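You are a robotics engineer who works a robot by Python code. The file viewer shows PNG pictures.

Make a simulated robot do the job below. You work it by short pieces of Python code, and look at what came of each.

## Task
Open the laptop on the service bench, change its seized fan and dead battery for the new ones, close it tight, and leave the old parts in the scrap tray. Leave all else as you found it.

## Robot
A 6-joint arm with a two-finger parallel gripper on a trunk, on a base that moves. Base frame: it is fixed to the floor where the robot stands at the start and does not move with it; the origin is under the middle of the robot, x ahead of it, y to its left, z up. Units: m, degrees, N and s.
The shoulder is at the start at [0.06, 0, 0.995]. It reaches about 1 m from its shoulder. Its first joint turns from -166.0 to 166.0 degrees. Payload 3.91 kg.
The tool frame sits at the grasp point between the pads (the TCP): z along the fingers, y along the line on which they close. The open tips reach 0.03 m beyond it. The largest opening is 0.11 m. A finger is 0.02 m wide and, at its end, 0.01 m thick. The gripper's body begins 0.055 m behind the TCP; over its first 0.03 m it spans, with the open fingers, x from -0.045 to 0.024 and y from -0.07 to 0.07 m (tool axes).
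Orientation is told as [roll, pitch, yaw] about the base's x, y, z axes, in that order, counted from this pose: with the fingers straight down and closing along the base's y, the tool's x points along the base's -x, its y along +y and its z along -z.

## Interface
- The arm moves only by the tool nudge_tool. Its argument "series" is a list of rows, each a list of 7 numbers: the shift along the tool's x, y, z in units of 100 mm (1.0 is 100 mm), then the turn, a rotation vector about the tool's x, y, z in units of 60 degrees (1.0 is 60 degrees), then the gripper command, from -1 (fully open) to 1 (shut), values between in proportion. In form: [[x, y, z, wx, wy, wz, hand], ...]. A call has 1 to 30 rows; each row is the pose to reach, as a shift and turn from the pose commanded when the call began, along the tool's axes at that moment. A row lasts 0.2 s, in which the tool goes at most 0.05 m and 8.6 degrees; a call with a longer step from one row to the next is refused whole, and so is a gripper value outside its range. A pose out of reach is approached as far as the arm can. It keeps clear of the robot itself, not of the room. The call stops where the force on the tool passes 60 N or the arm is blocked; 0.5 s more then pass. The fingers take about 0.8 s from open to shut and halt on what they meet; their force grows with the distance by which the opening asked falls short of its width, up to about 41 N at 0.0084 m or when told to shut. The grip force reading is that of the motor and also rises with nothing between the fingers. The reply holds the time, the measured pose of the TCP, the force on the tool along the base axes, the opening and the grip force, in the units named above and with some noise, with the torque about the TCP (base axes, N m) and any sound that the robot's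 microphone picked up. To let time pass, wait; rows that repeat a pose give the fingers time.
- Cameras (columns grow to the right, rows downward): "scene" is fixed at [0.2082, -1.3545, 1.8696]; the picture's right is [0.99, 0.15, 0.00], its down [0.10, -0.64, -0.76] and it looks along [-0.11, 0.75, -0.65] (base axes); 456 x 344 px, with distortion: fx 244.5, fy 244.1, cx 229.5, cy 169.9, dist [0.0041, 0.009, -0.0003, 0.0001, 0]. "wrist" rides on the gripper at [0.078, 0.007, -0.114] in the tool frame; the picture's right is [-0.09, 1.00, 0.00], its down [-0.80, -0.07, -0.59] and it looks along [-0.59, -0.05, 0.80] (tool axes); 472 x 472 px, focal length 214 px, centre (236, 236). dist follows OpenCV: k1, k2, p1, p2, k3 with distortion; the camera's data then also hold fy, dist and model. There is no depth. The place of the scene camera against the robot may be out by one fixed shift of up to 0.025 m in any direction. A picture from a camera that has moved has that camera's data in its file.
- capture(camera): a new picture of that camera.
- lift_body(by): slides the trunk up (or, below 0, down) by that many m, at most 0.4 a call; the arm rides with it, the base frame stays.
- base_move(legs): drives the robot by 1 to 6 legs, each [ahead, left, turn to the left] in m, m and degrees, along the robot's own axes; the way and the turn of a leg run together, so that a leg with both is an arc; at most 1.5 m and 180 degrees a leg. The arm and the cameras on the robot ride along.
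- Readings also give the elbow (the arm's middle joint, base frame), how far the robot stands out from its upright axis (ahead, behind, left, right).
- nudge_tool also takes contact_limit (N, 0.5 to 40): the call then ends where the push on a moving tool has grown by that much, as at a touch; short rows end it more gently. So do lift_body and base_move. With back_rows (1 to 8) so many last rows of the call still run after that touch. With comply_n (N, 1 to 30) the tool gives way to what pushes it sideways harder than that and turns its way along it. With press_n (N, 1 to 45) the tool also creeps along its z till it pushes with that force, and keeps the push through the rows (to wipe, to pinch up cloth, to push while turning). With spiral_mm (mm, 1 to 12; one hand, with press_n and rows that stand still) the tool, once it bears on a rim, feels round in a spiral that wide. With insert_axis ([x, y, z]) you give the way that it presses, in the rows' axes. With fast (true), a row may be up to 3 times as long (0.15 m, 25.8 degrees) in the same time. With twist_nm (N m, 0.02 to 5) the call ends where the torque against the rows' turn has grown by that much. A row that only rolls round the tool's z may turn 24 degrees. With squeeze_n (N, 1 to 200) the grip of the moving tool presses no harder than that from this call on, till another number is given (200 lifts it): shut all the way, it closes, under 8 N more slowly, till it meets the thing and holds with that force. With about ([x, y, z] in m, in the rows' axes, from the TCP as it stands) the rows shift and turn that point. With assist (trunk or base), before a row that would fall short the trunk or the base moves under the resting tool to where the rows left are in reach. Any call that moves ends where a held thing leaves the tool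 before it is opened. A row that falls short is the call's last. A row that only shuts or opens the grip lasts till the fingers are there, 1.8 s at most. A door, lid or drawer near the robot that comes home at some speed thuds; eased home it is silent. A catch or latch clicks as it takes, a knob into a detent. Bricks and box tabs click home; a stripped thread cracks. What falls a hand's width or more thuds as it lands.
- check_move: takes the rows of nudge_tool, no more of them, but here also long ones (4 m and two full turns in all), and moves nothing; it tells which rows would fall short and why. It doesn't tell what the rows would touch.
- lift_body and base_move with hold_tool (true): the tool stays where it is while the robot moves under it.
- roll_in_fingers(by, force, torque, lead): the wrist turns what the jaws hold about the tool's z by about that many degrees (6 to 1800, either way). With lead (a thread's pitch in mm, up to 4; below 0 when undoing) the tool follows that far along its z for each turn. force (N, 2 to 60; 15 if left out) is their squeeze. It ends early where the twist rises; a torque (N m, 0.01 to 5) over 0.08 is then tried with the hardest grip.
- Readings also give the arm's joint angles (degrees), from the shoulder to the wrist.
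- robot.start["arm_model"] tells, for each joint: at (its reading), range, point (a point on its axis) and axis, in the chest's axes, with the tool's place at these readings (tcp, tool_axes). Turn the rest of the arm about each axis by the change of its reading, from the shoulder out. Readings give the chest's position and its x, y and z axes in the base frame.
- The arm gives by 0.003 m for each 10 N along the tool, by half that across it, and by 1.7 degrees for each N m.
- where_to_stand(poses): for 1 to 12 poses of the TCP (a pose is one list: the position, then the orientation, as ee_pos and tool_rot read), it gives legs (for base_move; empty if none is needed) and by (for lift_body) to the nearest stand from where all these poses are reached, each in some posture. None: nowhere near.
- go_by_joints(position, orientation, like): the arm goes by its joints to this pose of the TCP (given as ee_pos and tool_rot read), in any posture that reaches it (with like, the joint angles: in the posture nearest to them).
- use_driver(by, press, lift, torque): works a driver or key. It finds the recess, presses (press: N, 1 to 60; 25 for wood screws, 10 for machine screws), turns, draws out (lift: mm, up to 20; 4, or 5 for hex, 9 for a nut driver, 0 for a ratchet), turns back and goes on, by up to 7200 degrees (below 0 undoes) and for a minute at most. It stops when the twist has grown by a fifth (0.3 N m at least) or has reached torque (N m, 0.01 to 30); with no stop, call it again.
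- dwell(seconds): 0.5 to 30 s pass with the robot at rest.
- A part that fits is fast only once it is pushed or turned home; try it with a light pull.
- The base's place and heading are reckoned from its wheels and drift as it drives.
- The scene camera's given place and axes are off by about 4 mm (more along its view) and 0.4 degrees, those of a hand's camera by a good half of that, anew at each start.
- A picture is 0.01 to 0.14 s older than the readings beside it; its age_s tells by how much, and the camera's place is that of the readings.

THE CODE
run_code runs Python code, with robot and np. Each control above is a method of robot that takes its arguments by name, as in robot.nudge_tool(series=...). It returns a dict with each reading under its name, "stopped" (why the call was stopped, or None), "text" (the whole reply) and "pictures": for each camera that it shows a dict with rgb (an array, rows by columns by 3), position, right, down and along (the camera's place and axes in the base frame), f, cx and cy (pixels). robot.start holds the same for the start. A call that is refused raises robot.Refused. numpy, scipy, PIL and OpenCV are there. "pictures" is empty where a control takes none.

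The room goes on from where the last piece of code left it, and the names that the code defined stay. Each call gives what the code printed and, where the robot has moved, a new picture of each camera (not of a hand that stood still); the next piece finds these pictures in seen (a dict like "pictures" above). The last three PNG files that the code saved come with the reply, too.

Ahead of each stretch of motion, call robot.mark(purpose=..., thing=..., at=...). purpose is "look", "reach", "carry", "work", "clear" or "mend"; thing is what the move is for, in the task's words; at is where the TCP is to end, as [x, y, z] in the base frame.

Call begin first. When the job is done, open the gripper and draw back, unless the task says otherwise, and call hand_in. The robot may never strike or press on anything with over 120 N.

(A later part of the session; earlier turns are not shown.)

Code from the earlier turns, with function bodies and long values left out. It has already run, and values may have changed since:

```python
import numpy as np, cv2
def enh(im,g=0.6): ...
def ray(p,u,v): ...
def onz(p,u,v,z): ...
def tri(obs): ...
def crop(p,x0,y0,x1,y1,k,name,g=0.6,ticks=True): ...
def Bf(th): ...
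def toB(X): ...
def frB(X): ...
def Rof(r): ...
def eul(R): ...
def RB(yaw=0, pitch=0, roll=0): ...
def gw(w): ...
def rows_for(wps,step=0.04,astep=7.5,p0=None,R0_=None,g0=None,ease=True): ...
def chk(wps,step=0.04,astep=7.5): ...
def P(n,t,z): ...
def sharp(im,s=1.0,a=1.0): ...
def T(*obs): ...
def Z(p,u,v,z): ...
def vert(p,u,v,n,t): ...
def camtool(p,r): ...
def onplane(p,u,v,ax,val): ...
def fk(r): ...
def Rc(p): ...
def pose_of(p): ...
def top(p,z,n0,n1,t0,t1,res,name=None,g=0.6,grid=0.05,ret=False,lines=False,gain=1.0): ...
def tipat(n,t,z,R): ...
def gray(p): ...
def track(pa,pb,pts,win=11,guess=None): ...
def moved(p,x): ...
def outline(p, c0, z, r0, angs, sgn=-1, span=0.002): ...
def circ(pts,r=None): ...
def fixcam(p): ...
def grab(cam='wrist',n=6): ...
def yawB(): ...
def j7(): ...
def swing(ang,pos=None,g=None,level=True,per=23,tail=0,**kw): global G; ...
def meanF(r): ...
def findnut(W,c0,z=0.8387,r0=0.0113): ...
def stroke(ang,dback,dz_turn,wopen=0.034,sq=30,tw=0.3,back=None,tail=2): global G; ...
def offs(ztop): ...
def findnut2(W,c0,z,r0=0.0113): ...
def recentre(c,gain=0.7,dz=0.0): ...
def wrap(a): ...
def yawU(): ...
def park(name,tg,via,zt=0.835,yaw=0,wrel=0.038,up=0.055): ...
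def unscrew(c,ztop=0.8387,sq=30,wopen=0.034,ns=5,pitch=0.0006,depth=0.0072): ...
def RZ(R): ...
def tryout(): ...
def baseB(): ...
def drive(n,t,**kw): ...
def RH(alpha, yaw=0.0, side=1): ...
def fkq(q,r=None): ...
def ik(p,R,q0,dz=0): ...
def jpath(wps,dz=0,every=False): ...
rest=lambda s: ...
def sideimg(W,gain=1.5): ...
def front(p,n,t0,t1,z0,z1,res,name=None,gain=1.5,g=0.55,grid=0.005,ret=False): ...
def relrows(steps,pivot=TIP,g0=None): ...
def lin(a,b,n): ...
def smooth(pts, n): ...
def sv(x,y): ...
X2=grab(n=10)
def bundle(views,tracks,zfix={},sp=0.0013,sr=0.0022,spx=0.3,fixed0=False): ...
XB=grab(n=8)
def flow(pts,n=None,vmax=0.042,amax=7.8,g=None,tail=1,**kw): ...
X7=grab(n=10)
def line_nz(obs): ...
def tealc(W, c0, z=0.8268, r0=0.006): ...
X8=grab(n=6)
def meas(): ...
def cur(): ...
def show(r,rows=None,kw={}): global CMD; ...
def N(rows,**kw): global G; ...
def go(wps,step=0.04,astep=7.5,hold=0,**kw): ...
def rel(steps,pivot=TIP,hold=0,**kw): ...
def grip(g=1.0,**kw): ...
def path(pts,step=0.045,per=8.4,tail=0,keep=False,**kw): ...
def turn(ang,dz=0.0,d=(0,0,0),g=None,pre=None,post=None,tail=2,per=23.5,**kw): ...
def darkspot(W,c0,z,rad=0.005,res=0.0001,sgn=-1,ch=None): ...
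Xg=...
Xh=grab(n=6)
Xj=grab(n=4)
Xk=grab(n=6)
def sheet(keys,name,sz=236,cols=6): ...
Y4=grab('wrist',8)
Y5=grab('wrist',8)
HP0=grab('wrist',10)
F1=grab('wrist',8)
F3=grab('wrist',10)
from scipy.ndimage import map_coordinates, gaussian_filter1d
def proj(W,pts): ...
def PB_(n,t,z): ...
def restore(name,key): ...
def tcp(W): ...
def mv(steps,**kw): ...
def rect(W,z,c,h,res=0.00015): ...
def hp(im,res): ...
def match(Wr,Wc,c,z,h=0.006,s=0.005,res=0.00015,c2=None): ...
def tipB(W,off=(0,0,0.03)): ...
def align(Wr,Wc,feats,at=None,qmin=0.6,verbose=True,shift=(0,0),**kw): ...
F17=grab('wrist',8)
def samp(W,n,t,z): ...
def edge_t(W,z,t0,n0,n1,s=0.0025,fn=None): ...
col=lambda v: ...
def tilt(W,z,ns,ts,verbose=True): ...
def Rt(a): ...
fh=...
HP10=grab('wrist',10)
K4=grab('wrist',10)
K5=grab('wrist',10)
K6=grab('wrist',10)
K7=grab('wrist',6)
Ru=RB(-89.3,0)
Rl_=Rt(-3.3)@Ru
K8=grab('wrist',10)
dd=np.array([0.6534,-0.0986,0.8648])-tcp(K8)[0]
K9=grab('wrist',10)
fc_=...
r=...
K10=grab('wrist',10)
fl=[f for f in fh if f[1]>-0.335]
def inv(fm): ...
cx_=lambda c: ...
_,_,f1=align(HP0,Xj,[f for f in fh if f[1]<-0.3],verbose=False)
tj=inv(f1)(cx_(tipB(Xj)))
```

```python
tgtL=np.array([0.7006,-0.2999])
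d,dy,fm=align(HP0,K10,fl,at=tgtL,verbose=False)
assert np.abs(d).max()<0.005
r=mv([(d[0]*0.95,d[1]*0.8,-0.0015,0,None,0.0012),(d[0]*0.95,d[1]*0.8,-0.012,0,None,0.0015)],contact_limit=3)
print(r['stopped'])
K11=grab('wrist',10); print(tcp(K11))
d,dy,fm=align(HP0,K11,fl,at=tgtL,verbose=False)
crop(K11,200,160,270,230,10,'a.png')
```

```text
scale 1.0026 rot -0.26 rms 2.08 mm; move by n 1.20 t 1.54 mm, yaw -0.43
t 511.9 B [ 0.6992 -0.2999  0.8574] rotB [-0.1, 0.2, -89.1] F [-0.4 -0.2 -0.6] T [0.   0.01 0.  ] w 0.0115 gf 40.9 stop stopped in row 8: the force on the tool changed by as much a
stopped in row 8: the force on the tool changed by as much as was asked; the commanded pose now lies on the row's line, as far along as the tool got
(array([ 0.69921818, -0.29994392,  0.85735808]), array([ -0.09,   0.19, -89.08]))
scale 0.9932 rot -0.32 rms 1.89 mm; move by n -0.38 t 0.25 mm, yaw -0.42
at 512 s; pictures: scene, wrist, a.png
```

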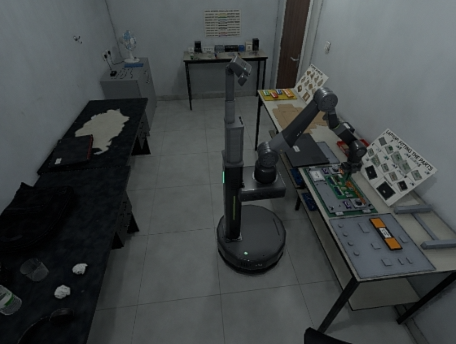

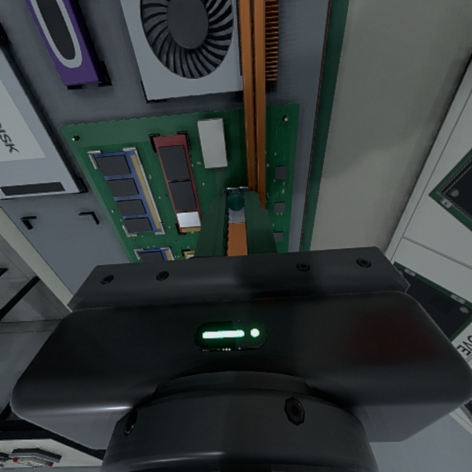

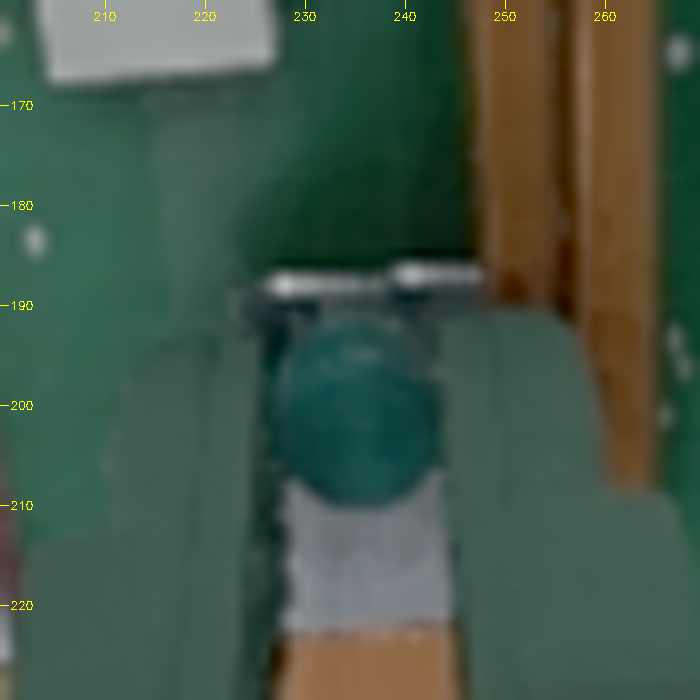

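```python
def align(Wr,Wc,feats,at=None,qmin=0.6,verbose=False,shift=(0,0),**kw):
    A=[];Bq=[]
    for f in feats:
        c=np.array(f[:2]); m,q=match(Wr,Wc,c,f[2],h=f[3] if len(f)>3 else 0.006,c2=c+np.array(shift),**kw)
        if verbose: print('  ',f,np.round((m-c)*1000,2),round(q,2))
        if q>qmin: A.append(c);Bq.append(m)
    A=np.array(A);Bq=np.array(Bq); a=A[:,0]+1j*A[:,1]; b=Bq[:,0]+1j*Bq[:,1]
    while True:
        am,bm=a.mean(),b.mean(); k=np.vdot(a-am,b-bm)/np.vdot(a-am,a-am); e=abs(k*(a-am)+bm-b)
        if e.max()<0.0004 or len(a)<=3: break
        i=e.argmax(); a=np.delete(a,i); b=np.delete(b,i)
    f=lambda x:k*(x-am)+bm
    tr=tipB(Wr) if at is None else at; x=f(tr[0]+1j*tr[1]); tc=tipB(Wc)
    dy=tcp(Wr)[1][2]+np.degrees(np.angle(k))-tcp(Wc)[1][2]
    H=Wc['position'][2]-np.mean([q[2] for q in feats])
    print('%d pts, rot %.2f rms %.2f mm; move by n %.2f t %.2f mm, yaw %.2f; true z %.4f'%(len(a),np.degrees(np.angle(k)),1000*np.sqrt(np.mean(e**2)),1000*(x.real-tc[0]),1000*(x.imag-tc[1]),dy,tcp(Wc)[0][2]-(abs(k)-1)*H))
    return np.array([x.real-tc[0],x.imag-tc[1]]),dy,f
d,dy,fm=align(HP0,K11,fl,at=tgtL,verbose=True)
align(HP0,X8,fl,at=tgtL); align(HP0,Xj,[f for f in fh if f[1]<-0.3]); align(HP0,K5,[f for f in fh if f[1]<-0.3]); align(HP0,K6,[f for f in fh if f[1]<-0.3]);
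```

```text
(0.7357, -0.2468, 0.8135, 0.004) [-0.79 -1.08] 0.43
   (0.735, -0.282, 0.8145, 0.006) [-1.25 -0.31] 0.84
   (0.7355, -0.3115, 0.8145, 0.006) [-1.27 -0.33] 0.9
   (0.669, -0.2535, 0.8145, 0.005) [-1.32  0.02] 0.87
   (0.6475, -0.2535, 0.8145, 0.005) [-1.18  0.16] 0.92
   (0.67, -0.328, 0.8145, 0.005) [-3.95  4.95] 0.69
   (0.648, -0.328, 0.8145, 0.005) [-1.37 -0.41] 0.92
   (0.632, -0.329, 0.8145, 0.005) [-1.19 -0.54] 0.93
   (0.632, -0.259, 0.8145, 0.005) [-1.05 -0.17] 0.96
7 pts, rot -0.05 rms 0.22 mm; move by n 0.24 t -0.32 mm, yaw -0.15; true z 0.8571
7 pts, rot 0.01 rms 0.20 mm; move by n -0.02 t 2.39 mm, yaw 0.39; true z 0.8536
6 pts, rot -0.18 rms 0.22 mm; move by n 15.38 t 42.04 mm, yaw -0.09; true z 0.8545
6 pts, rot -0.20 rms 0.19 mm; move by n 15.31 t 41.49 mm, yaw -0.12; true z 0.8562
6 pts, rot -0.15 rms 0.18 mm; move by n 15.51 t 41.44 mm, yaw -0.14; true z 0.8549
at 512 s; pictures: none, as the robot has not moved
```

```python
robot.mark(purpose='work',thing='left heat-pipe cap',at=list(P(0.699,-0.300,0.8553)))
r=mv([(0,0,0,0,None,0.0003)],tail=5,press_n=18)
K12=grab('wrist',8); align(HP0,K12,fl,at=tgtL)
if 'snap' in r['text']:
    F_=meanF(r)
    r=mv([(F_[0]*0.00015,F_[1]*0.00015,F_[2]*0.00042+0.0008,0,None,0.0017)],tail=3)
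    print(meanF(r))
```

```text
t 513.2 B [ 0.6988 -0.2987  0.8554] rotB [0.2, 0.1, -89.4] F [-2.3  0.8 17.3] T [0.05 0.15 0.01] w 0.0115 gf 40.4 stop 
    ['heard: snap']
7 pts, rot -0.13 rms 0.18 mm; move by n 0.28 t -0.06 mm, yaw 0.07; true z 0.8557
t 514.9 B [ 0.6988 -0.2987  0.8554] rotB [0.2, 0.1, -89.4] F [-0.2  0.2 -1.1] T [ 0.02 -0.05  0.04] w 0.0115 gf 41.2 stop 
      off the commanded pose by [ 0.2 -0.1 -4.8] mm
[-0.20137908  0.24381646 -1.1       ]
at 515 s; pictures: scene, wrist
```

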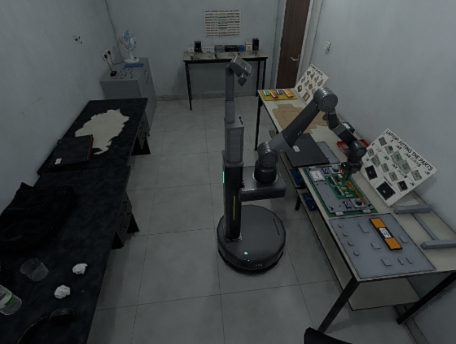

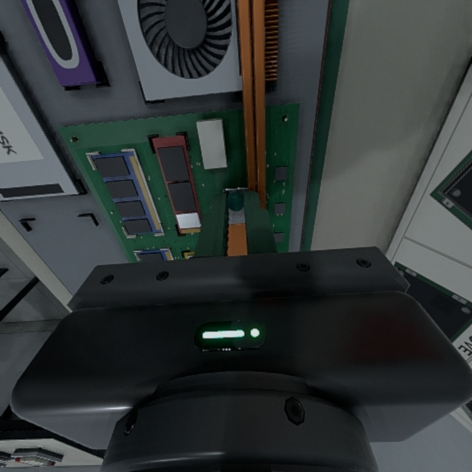

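```python
CMD=(meas()[0]+[0,0,0.0004],meas()[1])
robot.mark(purpose='clear',thing='left heat-pipe cap',at=list(P(0.699,-0.299,0.878)))
r=mv([(0,0,0,0,gw(0.026),0.01),(0,0,0.0003,0,gw(0.026),0.01),(0,0,0.0008,0,gw(0.026),0.01),(0,0,0.022,0,gw(0.026),0.011)])
K13=grab('wrist',8)
robot.mark(purpose='reach',thing='new battery',at=list(P(0.7175,-0.7215,0.842)))
r=flow([((0.69,-0.34,0.905),-70),((0.69,-0.55,0.92),15),((0.7175,-0.70,0.90),80),((0.7175,-0.7215,0.872),90.5)],g=gw(0.070),tail=1)
N1=grab('wrist',10); print(tcp(N1),tcp(XB))
top(K13,0.8165,0.62,0.76,-0.40,-0.16,0.0003,'a.png',grid=0.02,gain=1.2)
top(N1,0.815,0.66,0.78,-0.81,-0.63,0.0002,'b.png',grid=0.01,gain=1.3)
top(XB,0.818,0.487,0.607,-0.5125,-0.3325,0.0002,'c.png',grid=0.01,gain=1.3)
```

```text
t 516.3 B [ 0.7    -0.2993  0.8793] rotB [0.1, 0.0, -89.3] F [ 0.3  0.6 -0.4] T [-0.05  0.   -0.03] w 0.0259 gf 0.1 stop 
      off the commanded pose by [ 1.2 -0.7  1.5] mm
t 522.6 B [ 0.7192 -0.721   0.8741] rotB [0.2, -0.1, 90.6] F [-0.5  0.4 -0.1] T [-0.    0.02 -0.01] w 0.0703 gf 0.2 stop 
      off the commanded pose by [1.7 0.5 2.1] mm
(array([ 0.71918519, -0.72104417,  0.87414564]), array([ 2.500e-01, -5.000e-02,  9.059e+01])) (array([ 0.54353086, -0.42365372,  0.84284032]), array([-0.14, -0.16, 91.22]))
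at 523 s; pictures: scene, wrist, a.png, b.png, c.png
```

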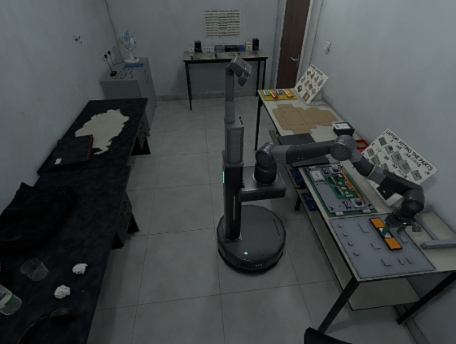

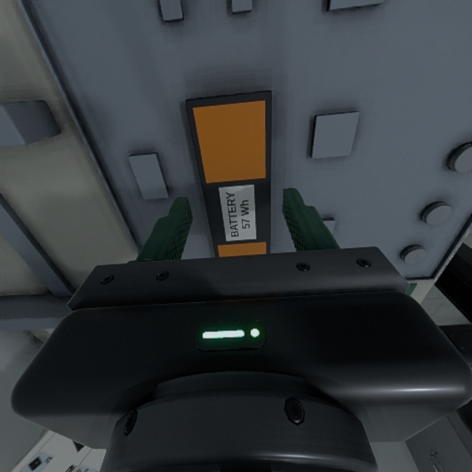

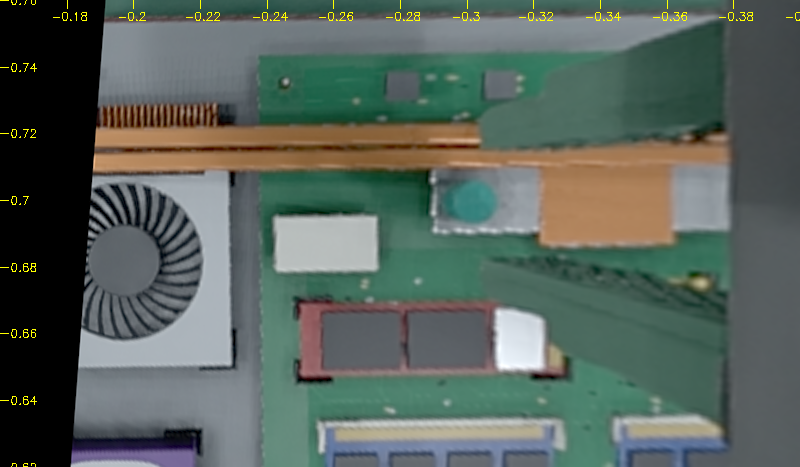

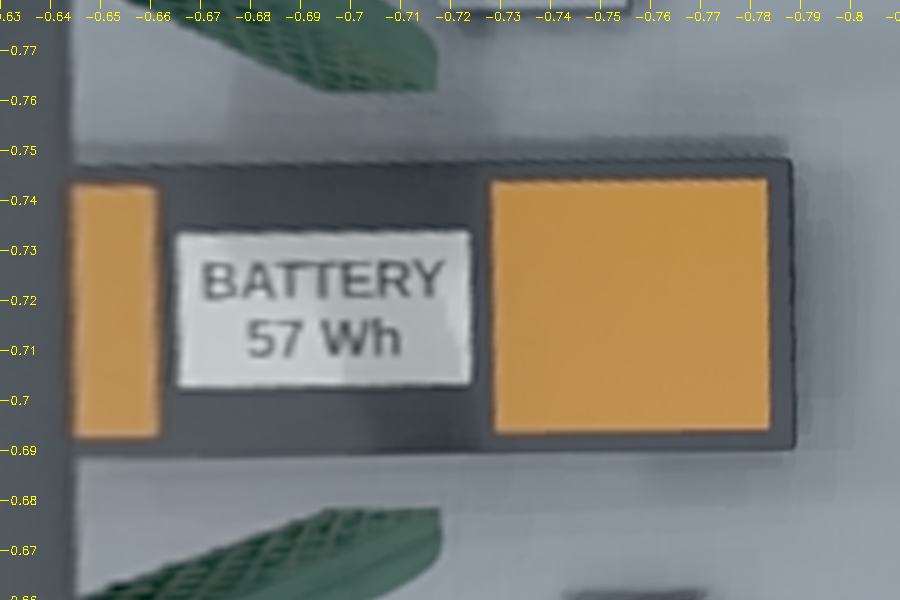

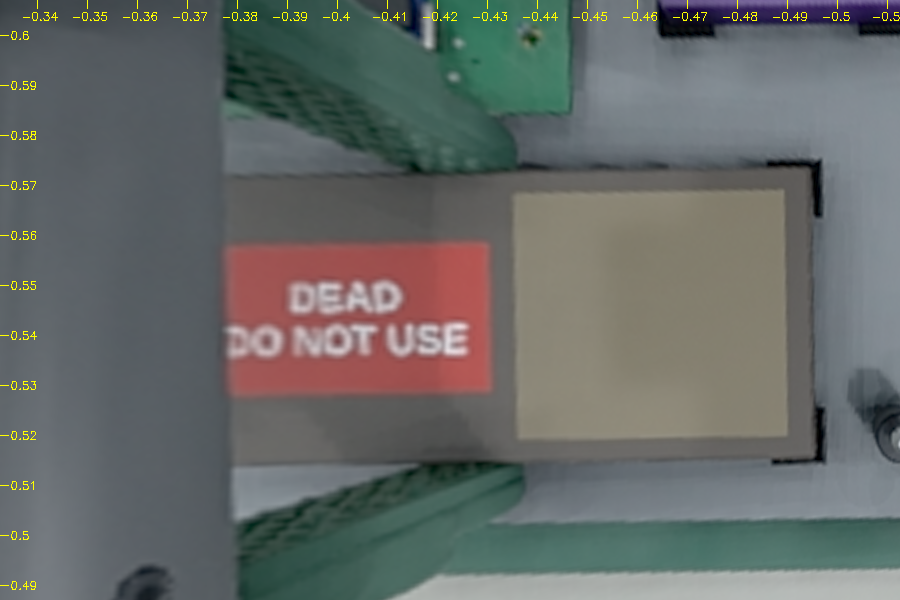

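```python
dd=np.array([0.7183,-0.7177,0.8445])-tcp(N1)[0]; print(dd)
r=mv([(dd[0],dd[1],-0.014,0,None,0.007),(dd[0],dd[1],dd[2],0,None,0.003)],tail=1,contact_limit=3)
N2=grab('wrist',10); print(tcp(N2))
def cell(W,z,c):
    # edges of the battery's near cell
    out=[]
    fn=lambda v:v[...,0]-0.5*v[...,2]
    for t0 in (c[1]+0.0272,c[1]-0.0272):
        out.append(edge_t(W,z,t0,c[0]-0.018,c[0]+0.018,s=0.003,fn=fn)[:2])
    for n0 in (c[0]+0.0248,c[0]-0.0248):
        ts=np.linspace(c[1]-0.022,c[1]+0.022,25); ns=n0+np.arange(-0.003,0.003,0.00005); N_,T_=np.meshgrid(ns,ts)
        v=fn(np.log(samp(W,N_,T_,z)+10)); e=ns[np.abs(gaussian_filter1d(v,8,axis=1,order=1)).argmax(1)]
        k=np.polyfit(ts-ts.mean(),e,1); out.append((k[1],-k[0]))
    out=np.array(out); L=out[0,0]-out[1,0]; Wd_=out[2,0]-out[3,0]; cc=np.array([out[2:,0].mean(),out[:2,0].mean()])
    cam=toB(np.array(W['position'])); s=(0.0545+0.0497)/(L+Wd_); zt=cam[2]-(cam[2]-z)*s; cc=cam[:2]+(cc-cam[:2])*s
    p,e=tcp(W); tp=tipB(W); yaw=np.degrees(out[:,1].mean())
    print('cell %.1f x %.1f; top rel. TCP %.1f mm; centre rel. tip'%(L*1000,Wd_*1000,(zt-p[2])*1000),np.round((cc-tp[:2])*1000,2),'yaw %.2f, rel. tool %.2f'%(yaw,yaw-(e[2]-90)))
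    return cc,zt,yaw
cell(XB,0.818,(0.5442,-0.4626)); cell(N1,0.815,(0.7189,-0.756)); cell(N2,0.817,(0.7189,-0.7565))
crop(N2,150,60,320,260,5,'a.png'); crop(XB,150,60,320,260,5,'b.png')
```

```text
[-0.00088519  0.00334417 -0.02964564]
t 524.8 B [ 0.7177 -0.7179  0.8454] rotB [0.2, -0.1, 90.7] F [ 0.5 -0.7  0.3] T [-0.    0.03 -0.01] w 0.0703 gf 0.0 stop 
      off the commanded pose by [0.6 0.1 1.8] mm
(array([ 0.71765671, -0.71790643,  0.84535238]), array([ 2.000e-01, -5.000e-02,  9.067e+01]))
cell 54.3 x 49.4; top rel. TCP -25.4 mm; centre rel. tip [  0.53 -38.78] yaw 0.84, rel. tool -0.38
cell 55.8 x 50.9; top rel. TCP -55.1 mm; centre rel. tip [ -0.22 -35.95] yaw 0.66, rel. tool 0.07
cell 55.3 x 50.4; top rel. TCP -26.4 mm; centre rel. tip [  0.58 -38.8 ] yaw 0.72, rel. tool 0.05
at 525 s; pictures: scene, wrist, a.png, b.png
```

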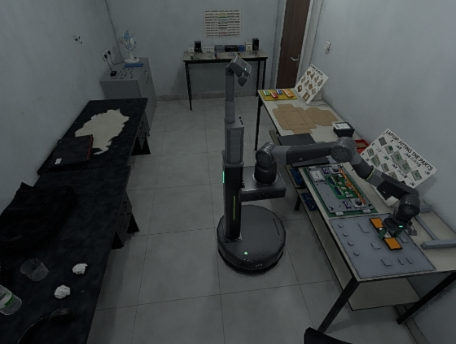

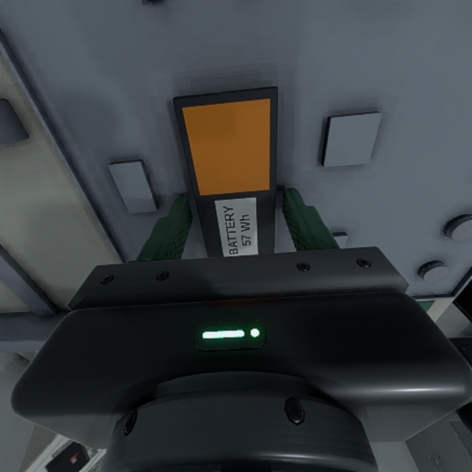

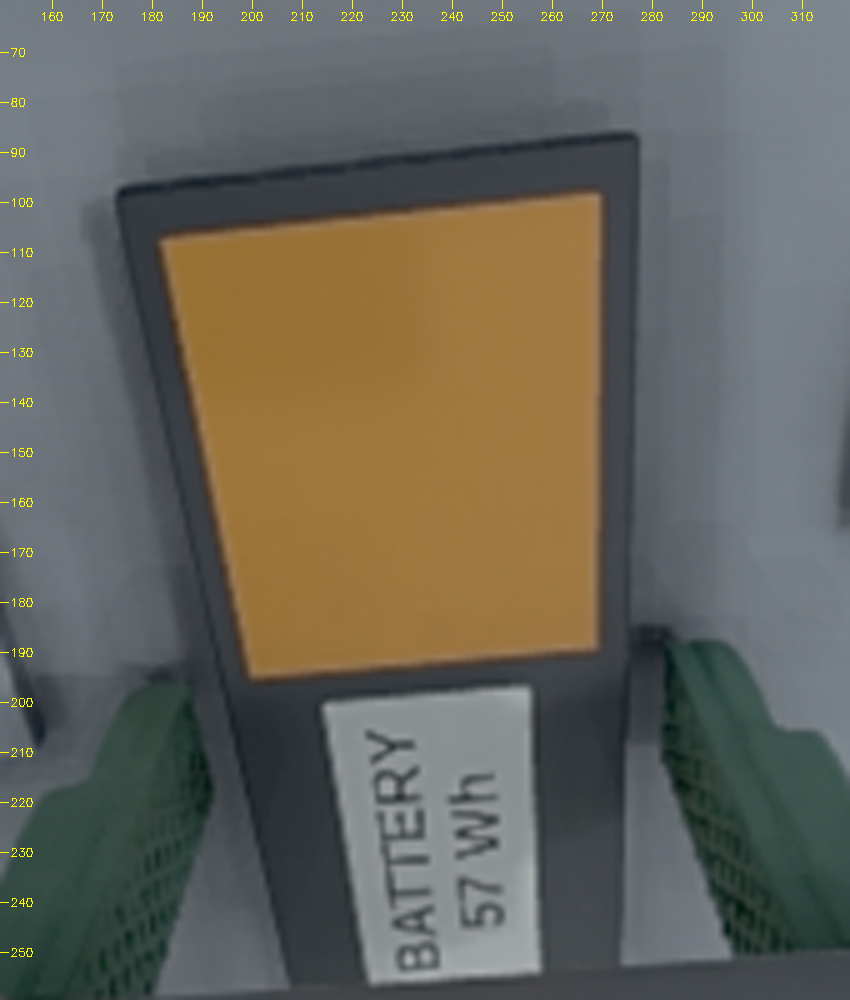

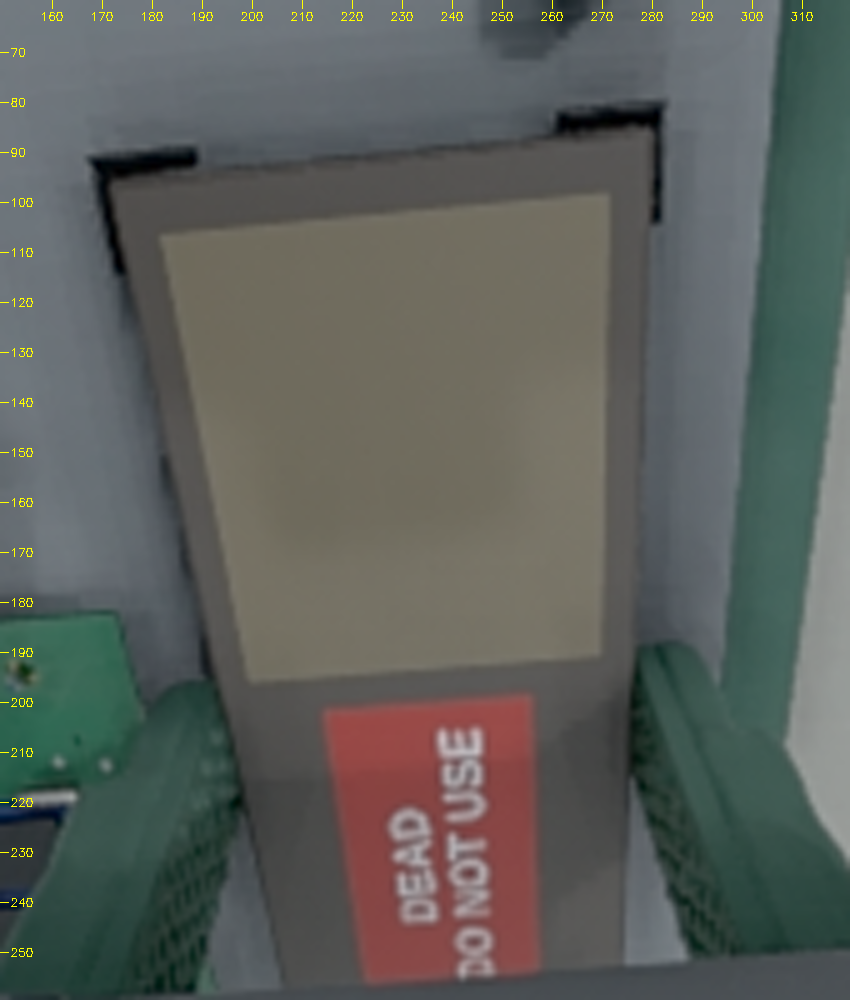

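```python
r=grip(1.0,squeeze_n=40)
robot.mark(purpose='carry',thing='new battery',at=list(P(0.5435,-0.4237,0.844)))
r=flow([((0.7172,-0.717,0.862),90.7),((0.70,-0.68,0.895),90.8),((0.59,-0.49,0.90),90.8),((0.5445,-0.426,0.886),90.8),((0.5435,-0.4237,0.868),90.8)],tail=0)
r=path([(P(0.5435,-0.4237,0.8555),0,None,0.003)],tail=2)
N3=grab('wrist',10); print(tcp(N3))
top(XB,0.812,0.47,0.73,-0.53,-0.40,0.00025,'c.png',grid=0.01,gain=1.3)
top(N3,0.812,0.47,0.73,-0.53,-0.40,0.00025,'b.png',grid=0.01,gain=1.3)
cell(N3,0.829,(0.5442,-0.4626))
```

```text
t 526.0 B [ 0.718  -0.718   0.8453] rotB [0.3, -0.1, 90.7] F [-0.3  0.2  0.2] T [-0.09  0.02 -0.06] w 0.0594 gf 41.4 stop 
t 528.6 B [ 0.5421 -0.4212  0.8676] rotB [0.0, 0.4, 90.6] F [ 0.7  0.2 -2.6] T [-0.05  0.01  0.03] w 0.0594 gf 40.9 stop 
      off the commanded pose by [-1.4  2.5 -0.4] mm
t 530.1 B [ 0.5436 -0.4229  0.8545] rotB [0.0, 0.4, 90.7] F [ 0.5  0.2 -2.6] T [-0.08 -0.01  0.01] w 0.0594 gf 41.2 stop 
(array([ 0.54363571, -0.42287856,  0.85453084]), array([ 0.  ,  0.42, 90.67]))
cell 54.1 x 49.5; top rel. TCP -26.3 mm; centre rel. tip [  0.41 -39.16] yaw 0.81, rel. tool 0.14
at 530 s; pictures: scene, wrist, c.png, b.png
```

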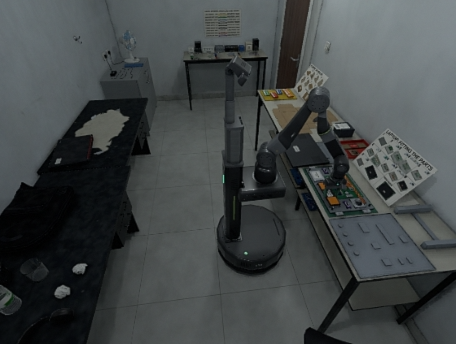

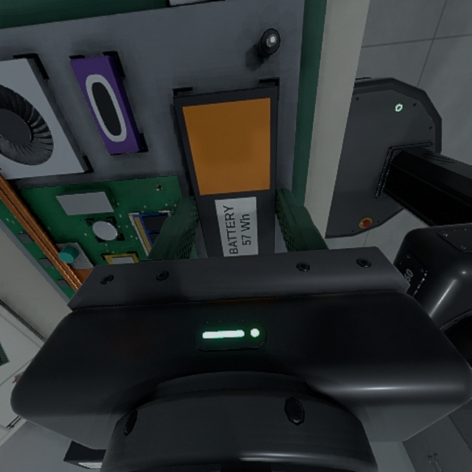

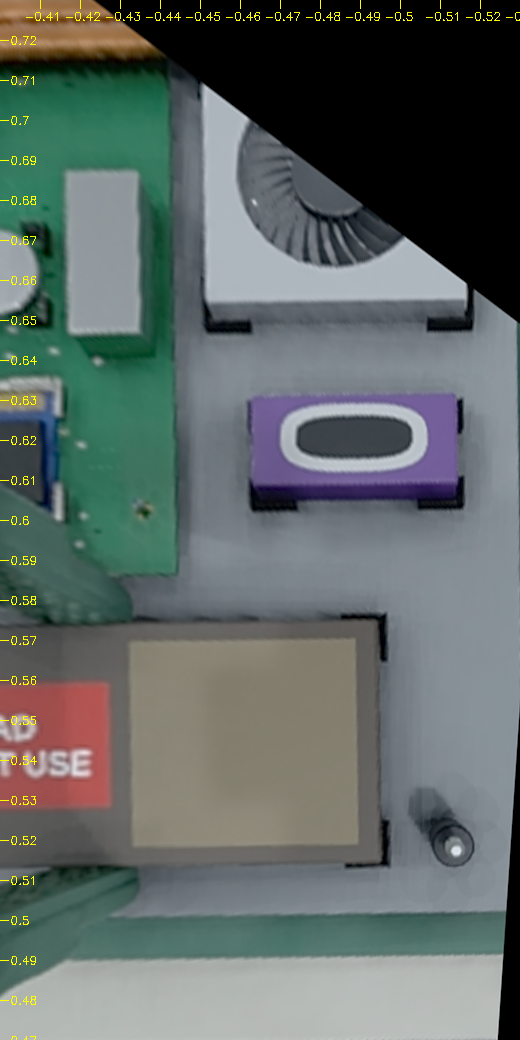

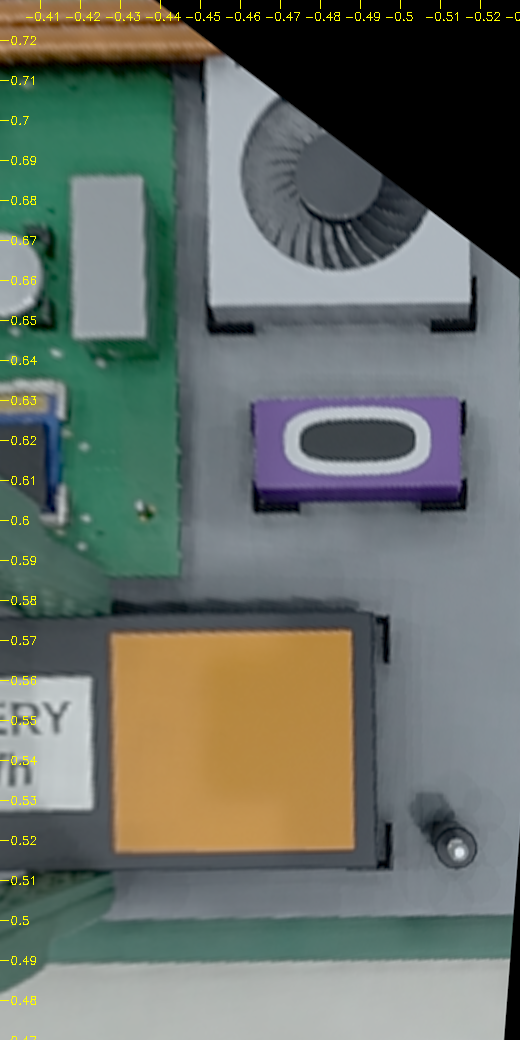

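```python
fb=[(0.6025,-0.4365,0.8125,0.004),(0.587,-0.444,0.812,0.004),(0.604,-0.466,0.812,0.005),(0.604,-0.513,0.812,0.005),(0.649,-0.454,0.812,0.005),(0.649,-0.515,0.812,0.005),(0.527,-0.508,0.8115,0.004),(0.634,-0.415,0.813,0.004),(0.641,-0.424,0.812,0.004),(0.5745,-0.496,0.813,0.002)][:-1]
cx0,_,y0_=cell(XB,0.818,(0.5442,-0.4626))
def boff(W,z):
    d,dy,fm=align(XB,W,fb); c,zt,y=cell(W,z,(0.5442,-0.4626)); k=fm(1)-fm(0)
    # compare at the battery's middle, 61.5 mm left of the cell
    mid=lambda c,y:cx_(c)+0.0615j*np.exp(1j*np.radians(y))
    e=fm(mid(cx0,y0_))-mid(c,y); dy=y0_+np.degrees(np.angle(k))-y
    print('battery: move by',np.round([e.real*1000,e.imag*1000],2),'yaw %.2f'%dy); return np.array([e.real,e.imag]),dy
d,dy=boff(N3,0.829)
assert np.abs(d).max()<0.004 and abs(dy)<1
r=mv([(d[0],d[1],-0.0015,dy,None,0.0012),(d[0],d[1],-0.014,dy,None,0.0016)],contact_limit=4)
print(r['stopped'])
N4=grab('wrist',10); print(tcp(N4)); d,dy=boff(N4,tcp(N4)[0][2]-0.0263)
crop(N4,150,60,320,260,5,'a.png')
```

```text
cell 54.3 x 49.4; top rel. TCP -25.4 mm; centre rel. tip [  0.53 -38.78] yaw 0.84, rel. tool -0.38
9 pts, rot 0.04 rms 0.18 mm; move by n -0.57 t -1.28 mm, yaw 0.59; true z 0.8546
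cell 54.1 x 49.5; top rel. TCP -26.3 mm; centre rel. tip [  0.41 -39.16] yaw 0.81, rel. tool 0.14
battery: move by [-0.5  -0.91] yaw 0.07
t 532.1 B [ 0.5424 -0.4239  0.8484] rotB [-0.1, 0.4, 90.7] F [ 0.3  2.3 -2.1] T [-0.02 -0.06 -0.05] w 0.0594 gf 41.4 stop stopped in row 8: the force on the tool changed by as much a
stopped in row 8: the force on the tool changed by as much as was asked; the commanded pose now lies on the row's line, as far along as the tool got
(array([ 0.54243348, -0.42394803,  0.84844235]), array([-6.000e-02,  4.200e-01,  9.066e+01]))
9 pts, rot -0.08 rms 0.08 mm; move by n 0.08 t 0.60 mm, yaw 0.48; true z 0.8479
cell 54.4 x 49.8; top rel. TCP -26.3 mm; centre rel. tip [  0.41 -39.14] yaw 0.78, rel. tool 0.12
battery: move by [0.17 1.04] yaw -0.03
at 532 s; pictures: scene, wrist, a.png
```

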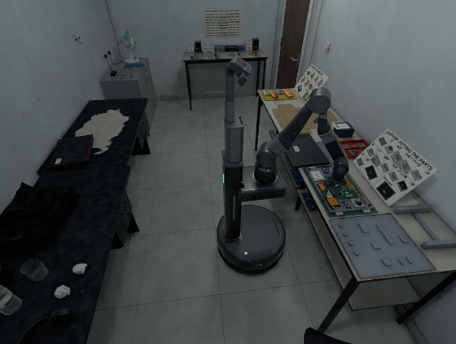

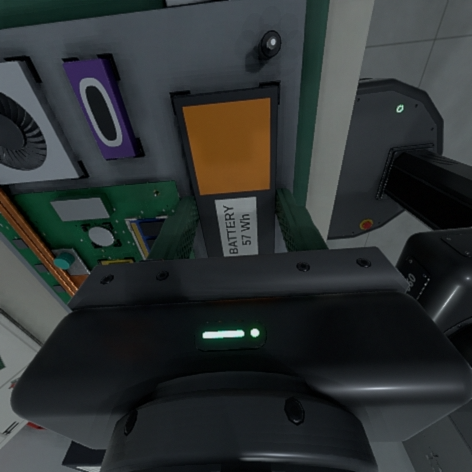

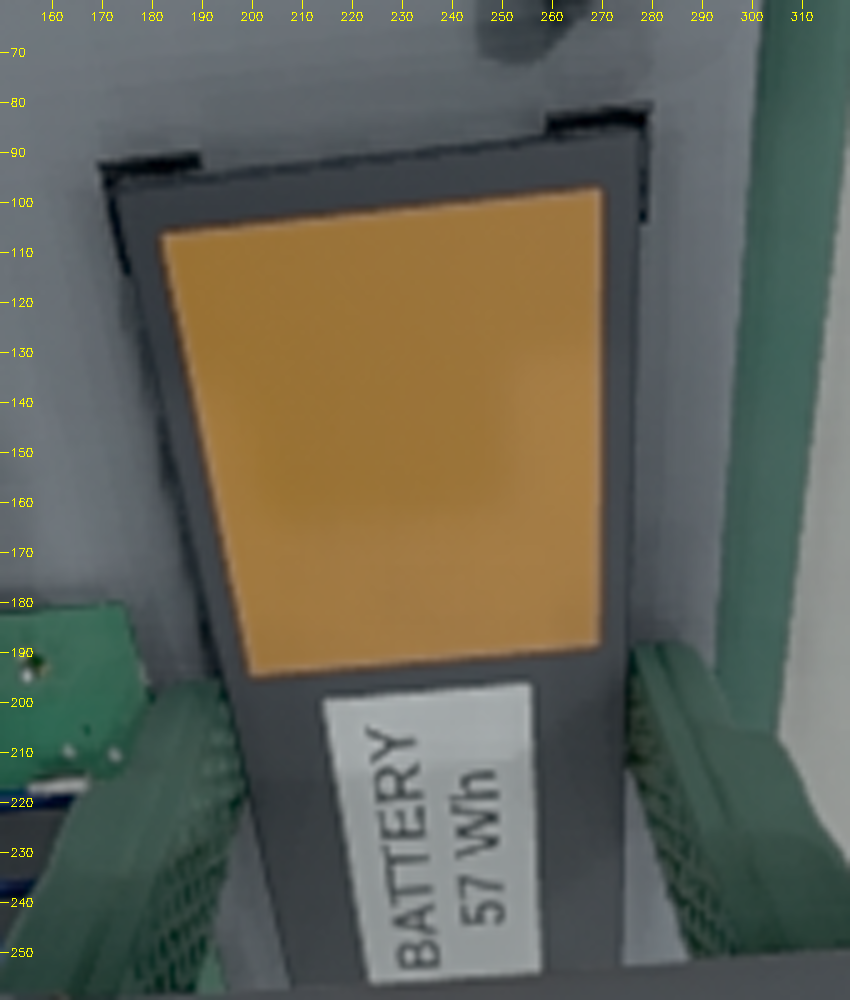

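```python
robot.mark(purpose='work',thing='new battery',at=list(P(0.5428,-0.4228,0.8437)))
r=mv([(0.0002,0.0011,0,0,None,0.0004)],tail=5,press_n=3)
N5=grab('wrist',10); print(tcp(N5)); d,dy=boff(N5,tcp(N5)[0][2]-0.0263)
crop(N5,150,60,320,260,5,'a.png')
```

```text
t 534.0 B [ 0.5433 -0.4238  0.8465] rotB [-0.2, -0.0, 90.6] F [ 3.  -0.2  0.4] T [-0.24  0.02 -0.16] w 0.0594 gf 41.2 stop 
(array([ 0.54328114, -0.42377622,  0.84654084]), array([-2.100e-01, -1.000e-02,  9.064e+01]))
9 pts, rot -0.13 rms 0.10 mm; move by n 0.08 t -0.22 mm, yaw 0.45; true z 0.8463
cell 54.4 x 49.7; top rel. TCP -26.4 mm; centre rel. tip [  0.4  -39.18] yaw 0.77, rel. tool 0.13
battery: move by [0.19 0.22] yaw -0.06
at 534 s; pictures: scene, wrist, a.png
```

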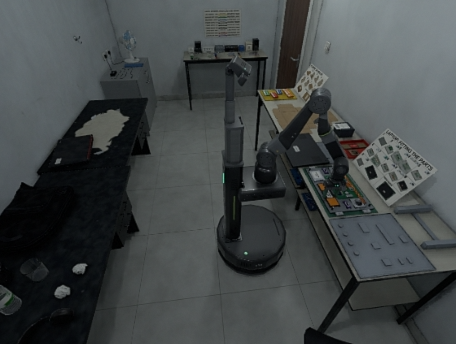

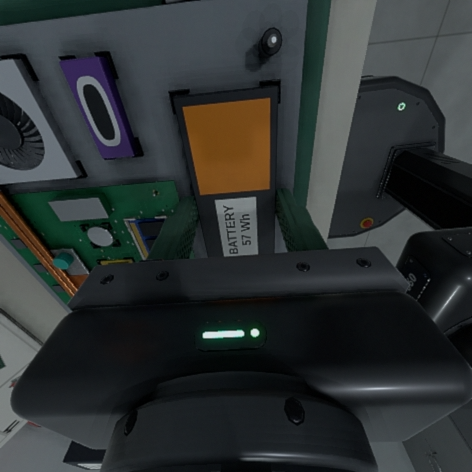

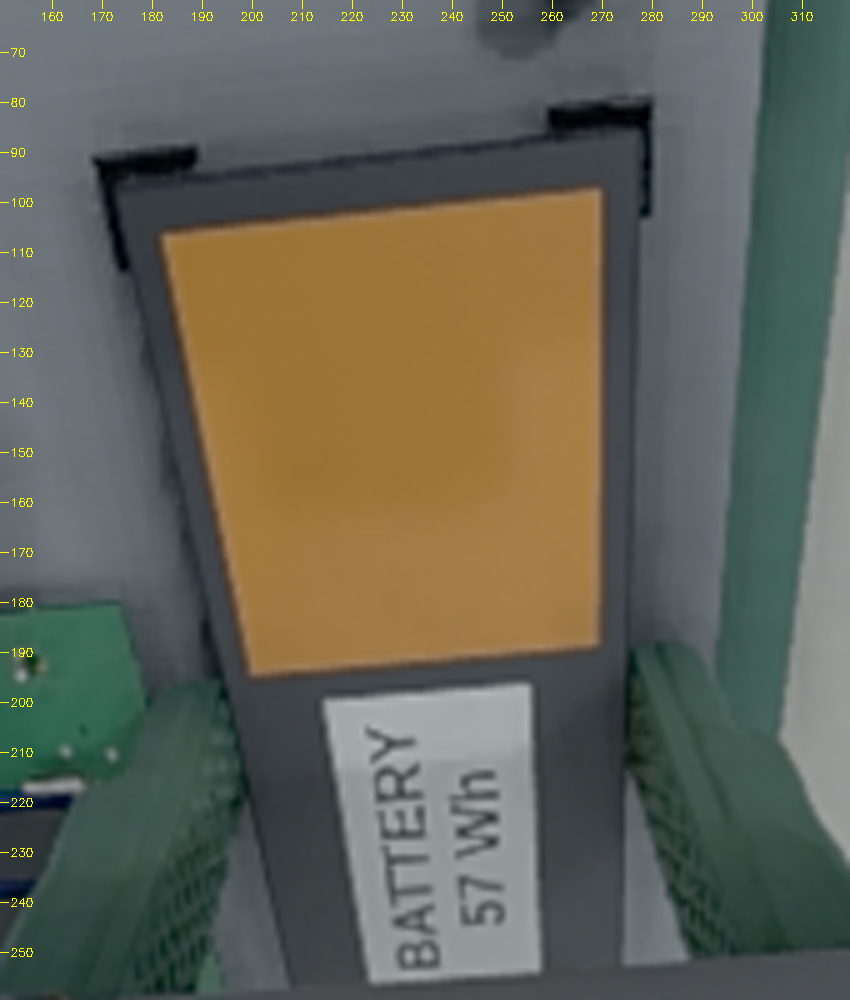

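```python
r=mv([(0.0005,0.0001,0,0,None,0.0003)],tail=6,press_n=12)
N6=grab('wrist',10); print(tcp(N6)); d,dy=boff(N6,tcp(N6)[0][2]-0.0263)
crop(N6,150,60,320,260,5,'a.png')
```

```text
t 535.8 B [ 0.5434 -0.4245  0.8462] rotB [0.2, 0.1, 90.6] F [ 0.3 -0.4  9.5] T [-0.15 -0.05 -0.01] w 0.0594 gf 40.9 stop 
(array([ 0.54339186, -0.42450766,  0.846183  ]), array([1.800e-01, 7.000e-02, 9.065e+01]))
9 pts, rot -0.07 rms 0.12 mm; move by n -0.07 t -0.31 mm, yaw 0.50; true z 0.8459
cell 54.4 x 49.7; top rel. TCP -26.4 mm; centre rel. tip [  0.36 -39.19] yaw 0.72, rel. tool 0.07
battery: move by [0.01 0.13] yaw 0.04
at 536 s; pictures: scene, wrist, a.png
```

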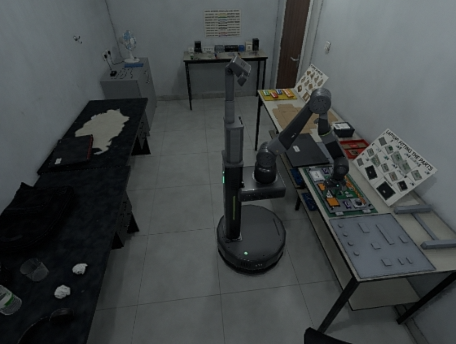

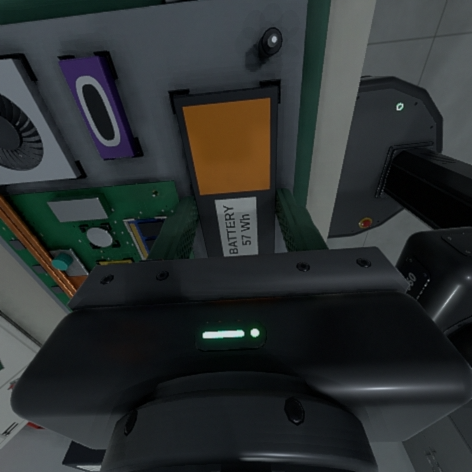

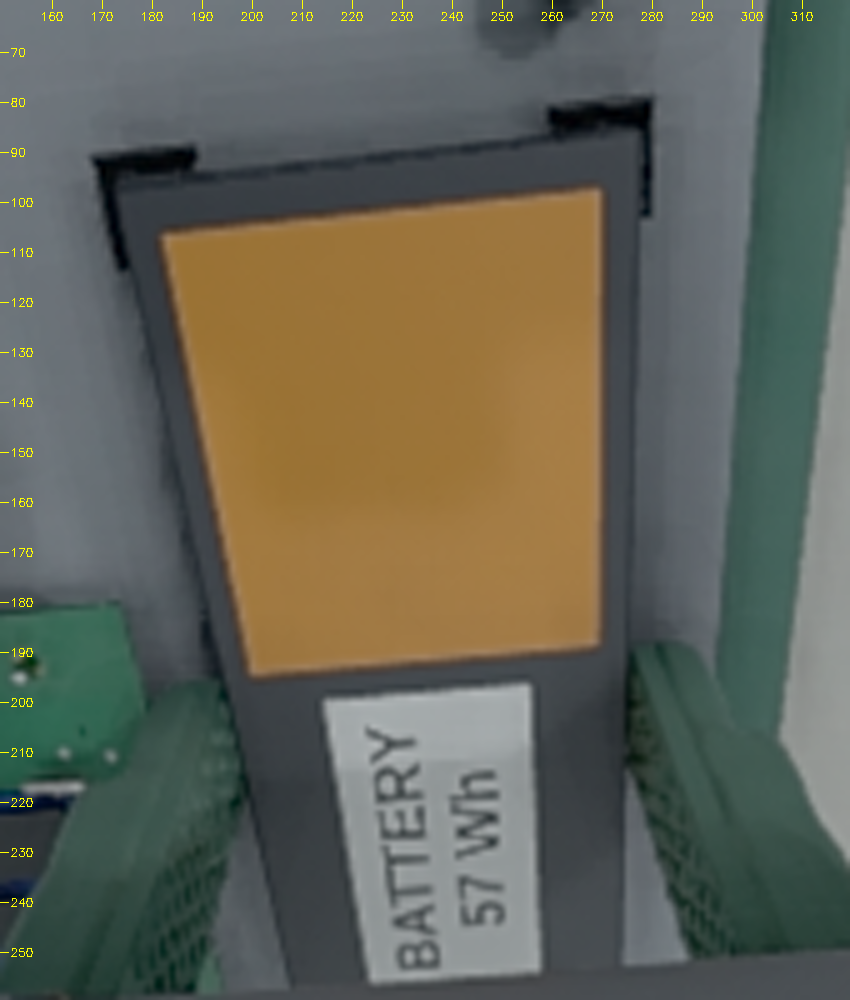

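```python
r=mv([(0,0,0,0,None,0.0003)],tail=3,press_n=22)
N7=grab('wrist',8); align(XB,N7,fb)
robot.mark(purpose='clear',thing='new battery',at=list(P(0.5435,-0.424,0.88)))
r=mv([(0,0,0.005,0,None,0.003),(0,0,0.0075,0,gw(0.0645),0.003),(0,0,0.008,0,gw(0.0645),0.003),(0,0,0.0085,0,gw(0.0645),0.003),(0,0,0.02,0,gw(0.0645),0.006),(0,0,0.045,0,gw(0.0645),0.013)],tail=1)
N8=grab('wrist',10); print(tcp(N8),tcp(X2))
top(N8,0.8175,0.49,0.61,-0.52,-0.28,0.0002,'a.png',grid=0.01,gain=1.3)
top(X2,0.8175,0.49,0.61,-0.52,-0.28,0.0002,'b.png',grid=0.01,gain=1.3)
```

```text
t 536.8 B [ 0.5434 -0.4246  0.8461] rotB [0.2, 0.0, 90.7] F [ 0.5  0.6 19.3] T [-0.17  0.1  -0.01] w 0.0594 gf 41.0 stop 
9 pts, rot -0.09 rms 0.12 mm; move by n -0.05 t -0.29 mm, yaw 0.48; true z 0.8459
t 539.9 B [ 0.5421 -0.423   0.8822] rotB [-0.0, -0.3, 90.6] F [-0.6 -0.2 -0.1] T [ 0.03  0.   -0.02] w 0.0644 gf 0.2 stop 
      off the commanded pose by [-1.3  1.5 -8.9] mm
(array([ 0.54209007, -0.42302732,  0.88219101]), array([-0.  , -0.29, 90.65])) (array([ 0.54513337, -0.41580707,  0.88519254]), array([ 3.20e-01, -9.00e-02,  9.06e+01]))
at 540 s; pictures: scene, wrist, a.png, b.png
```

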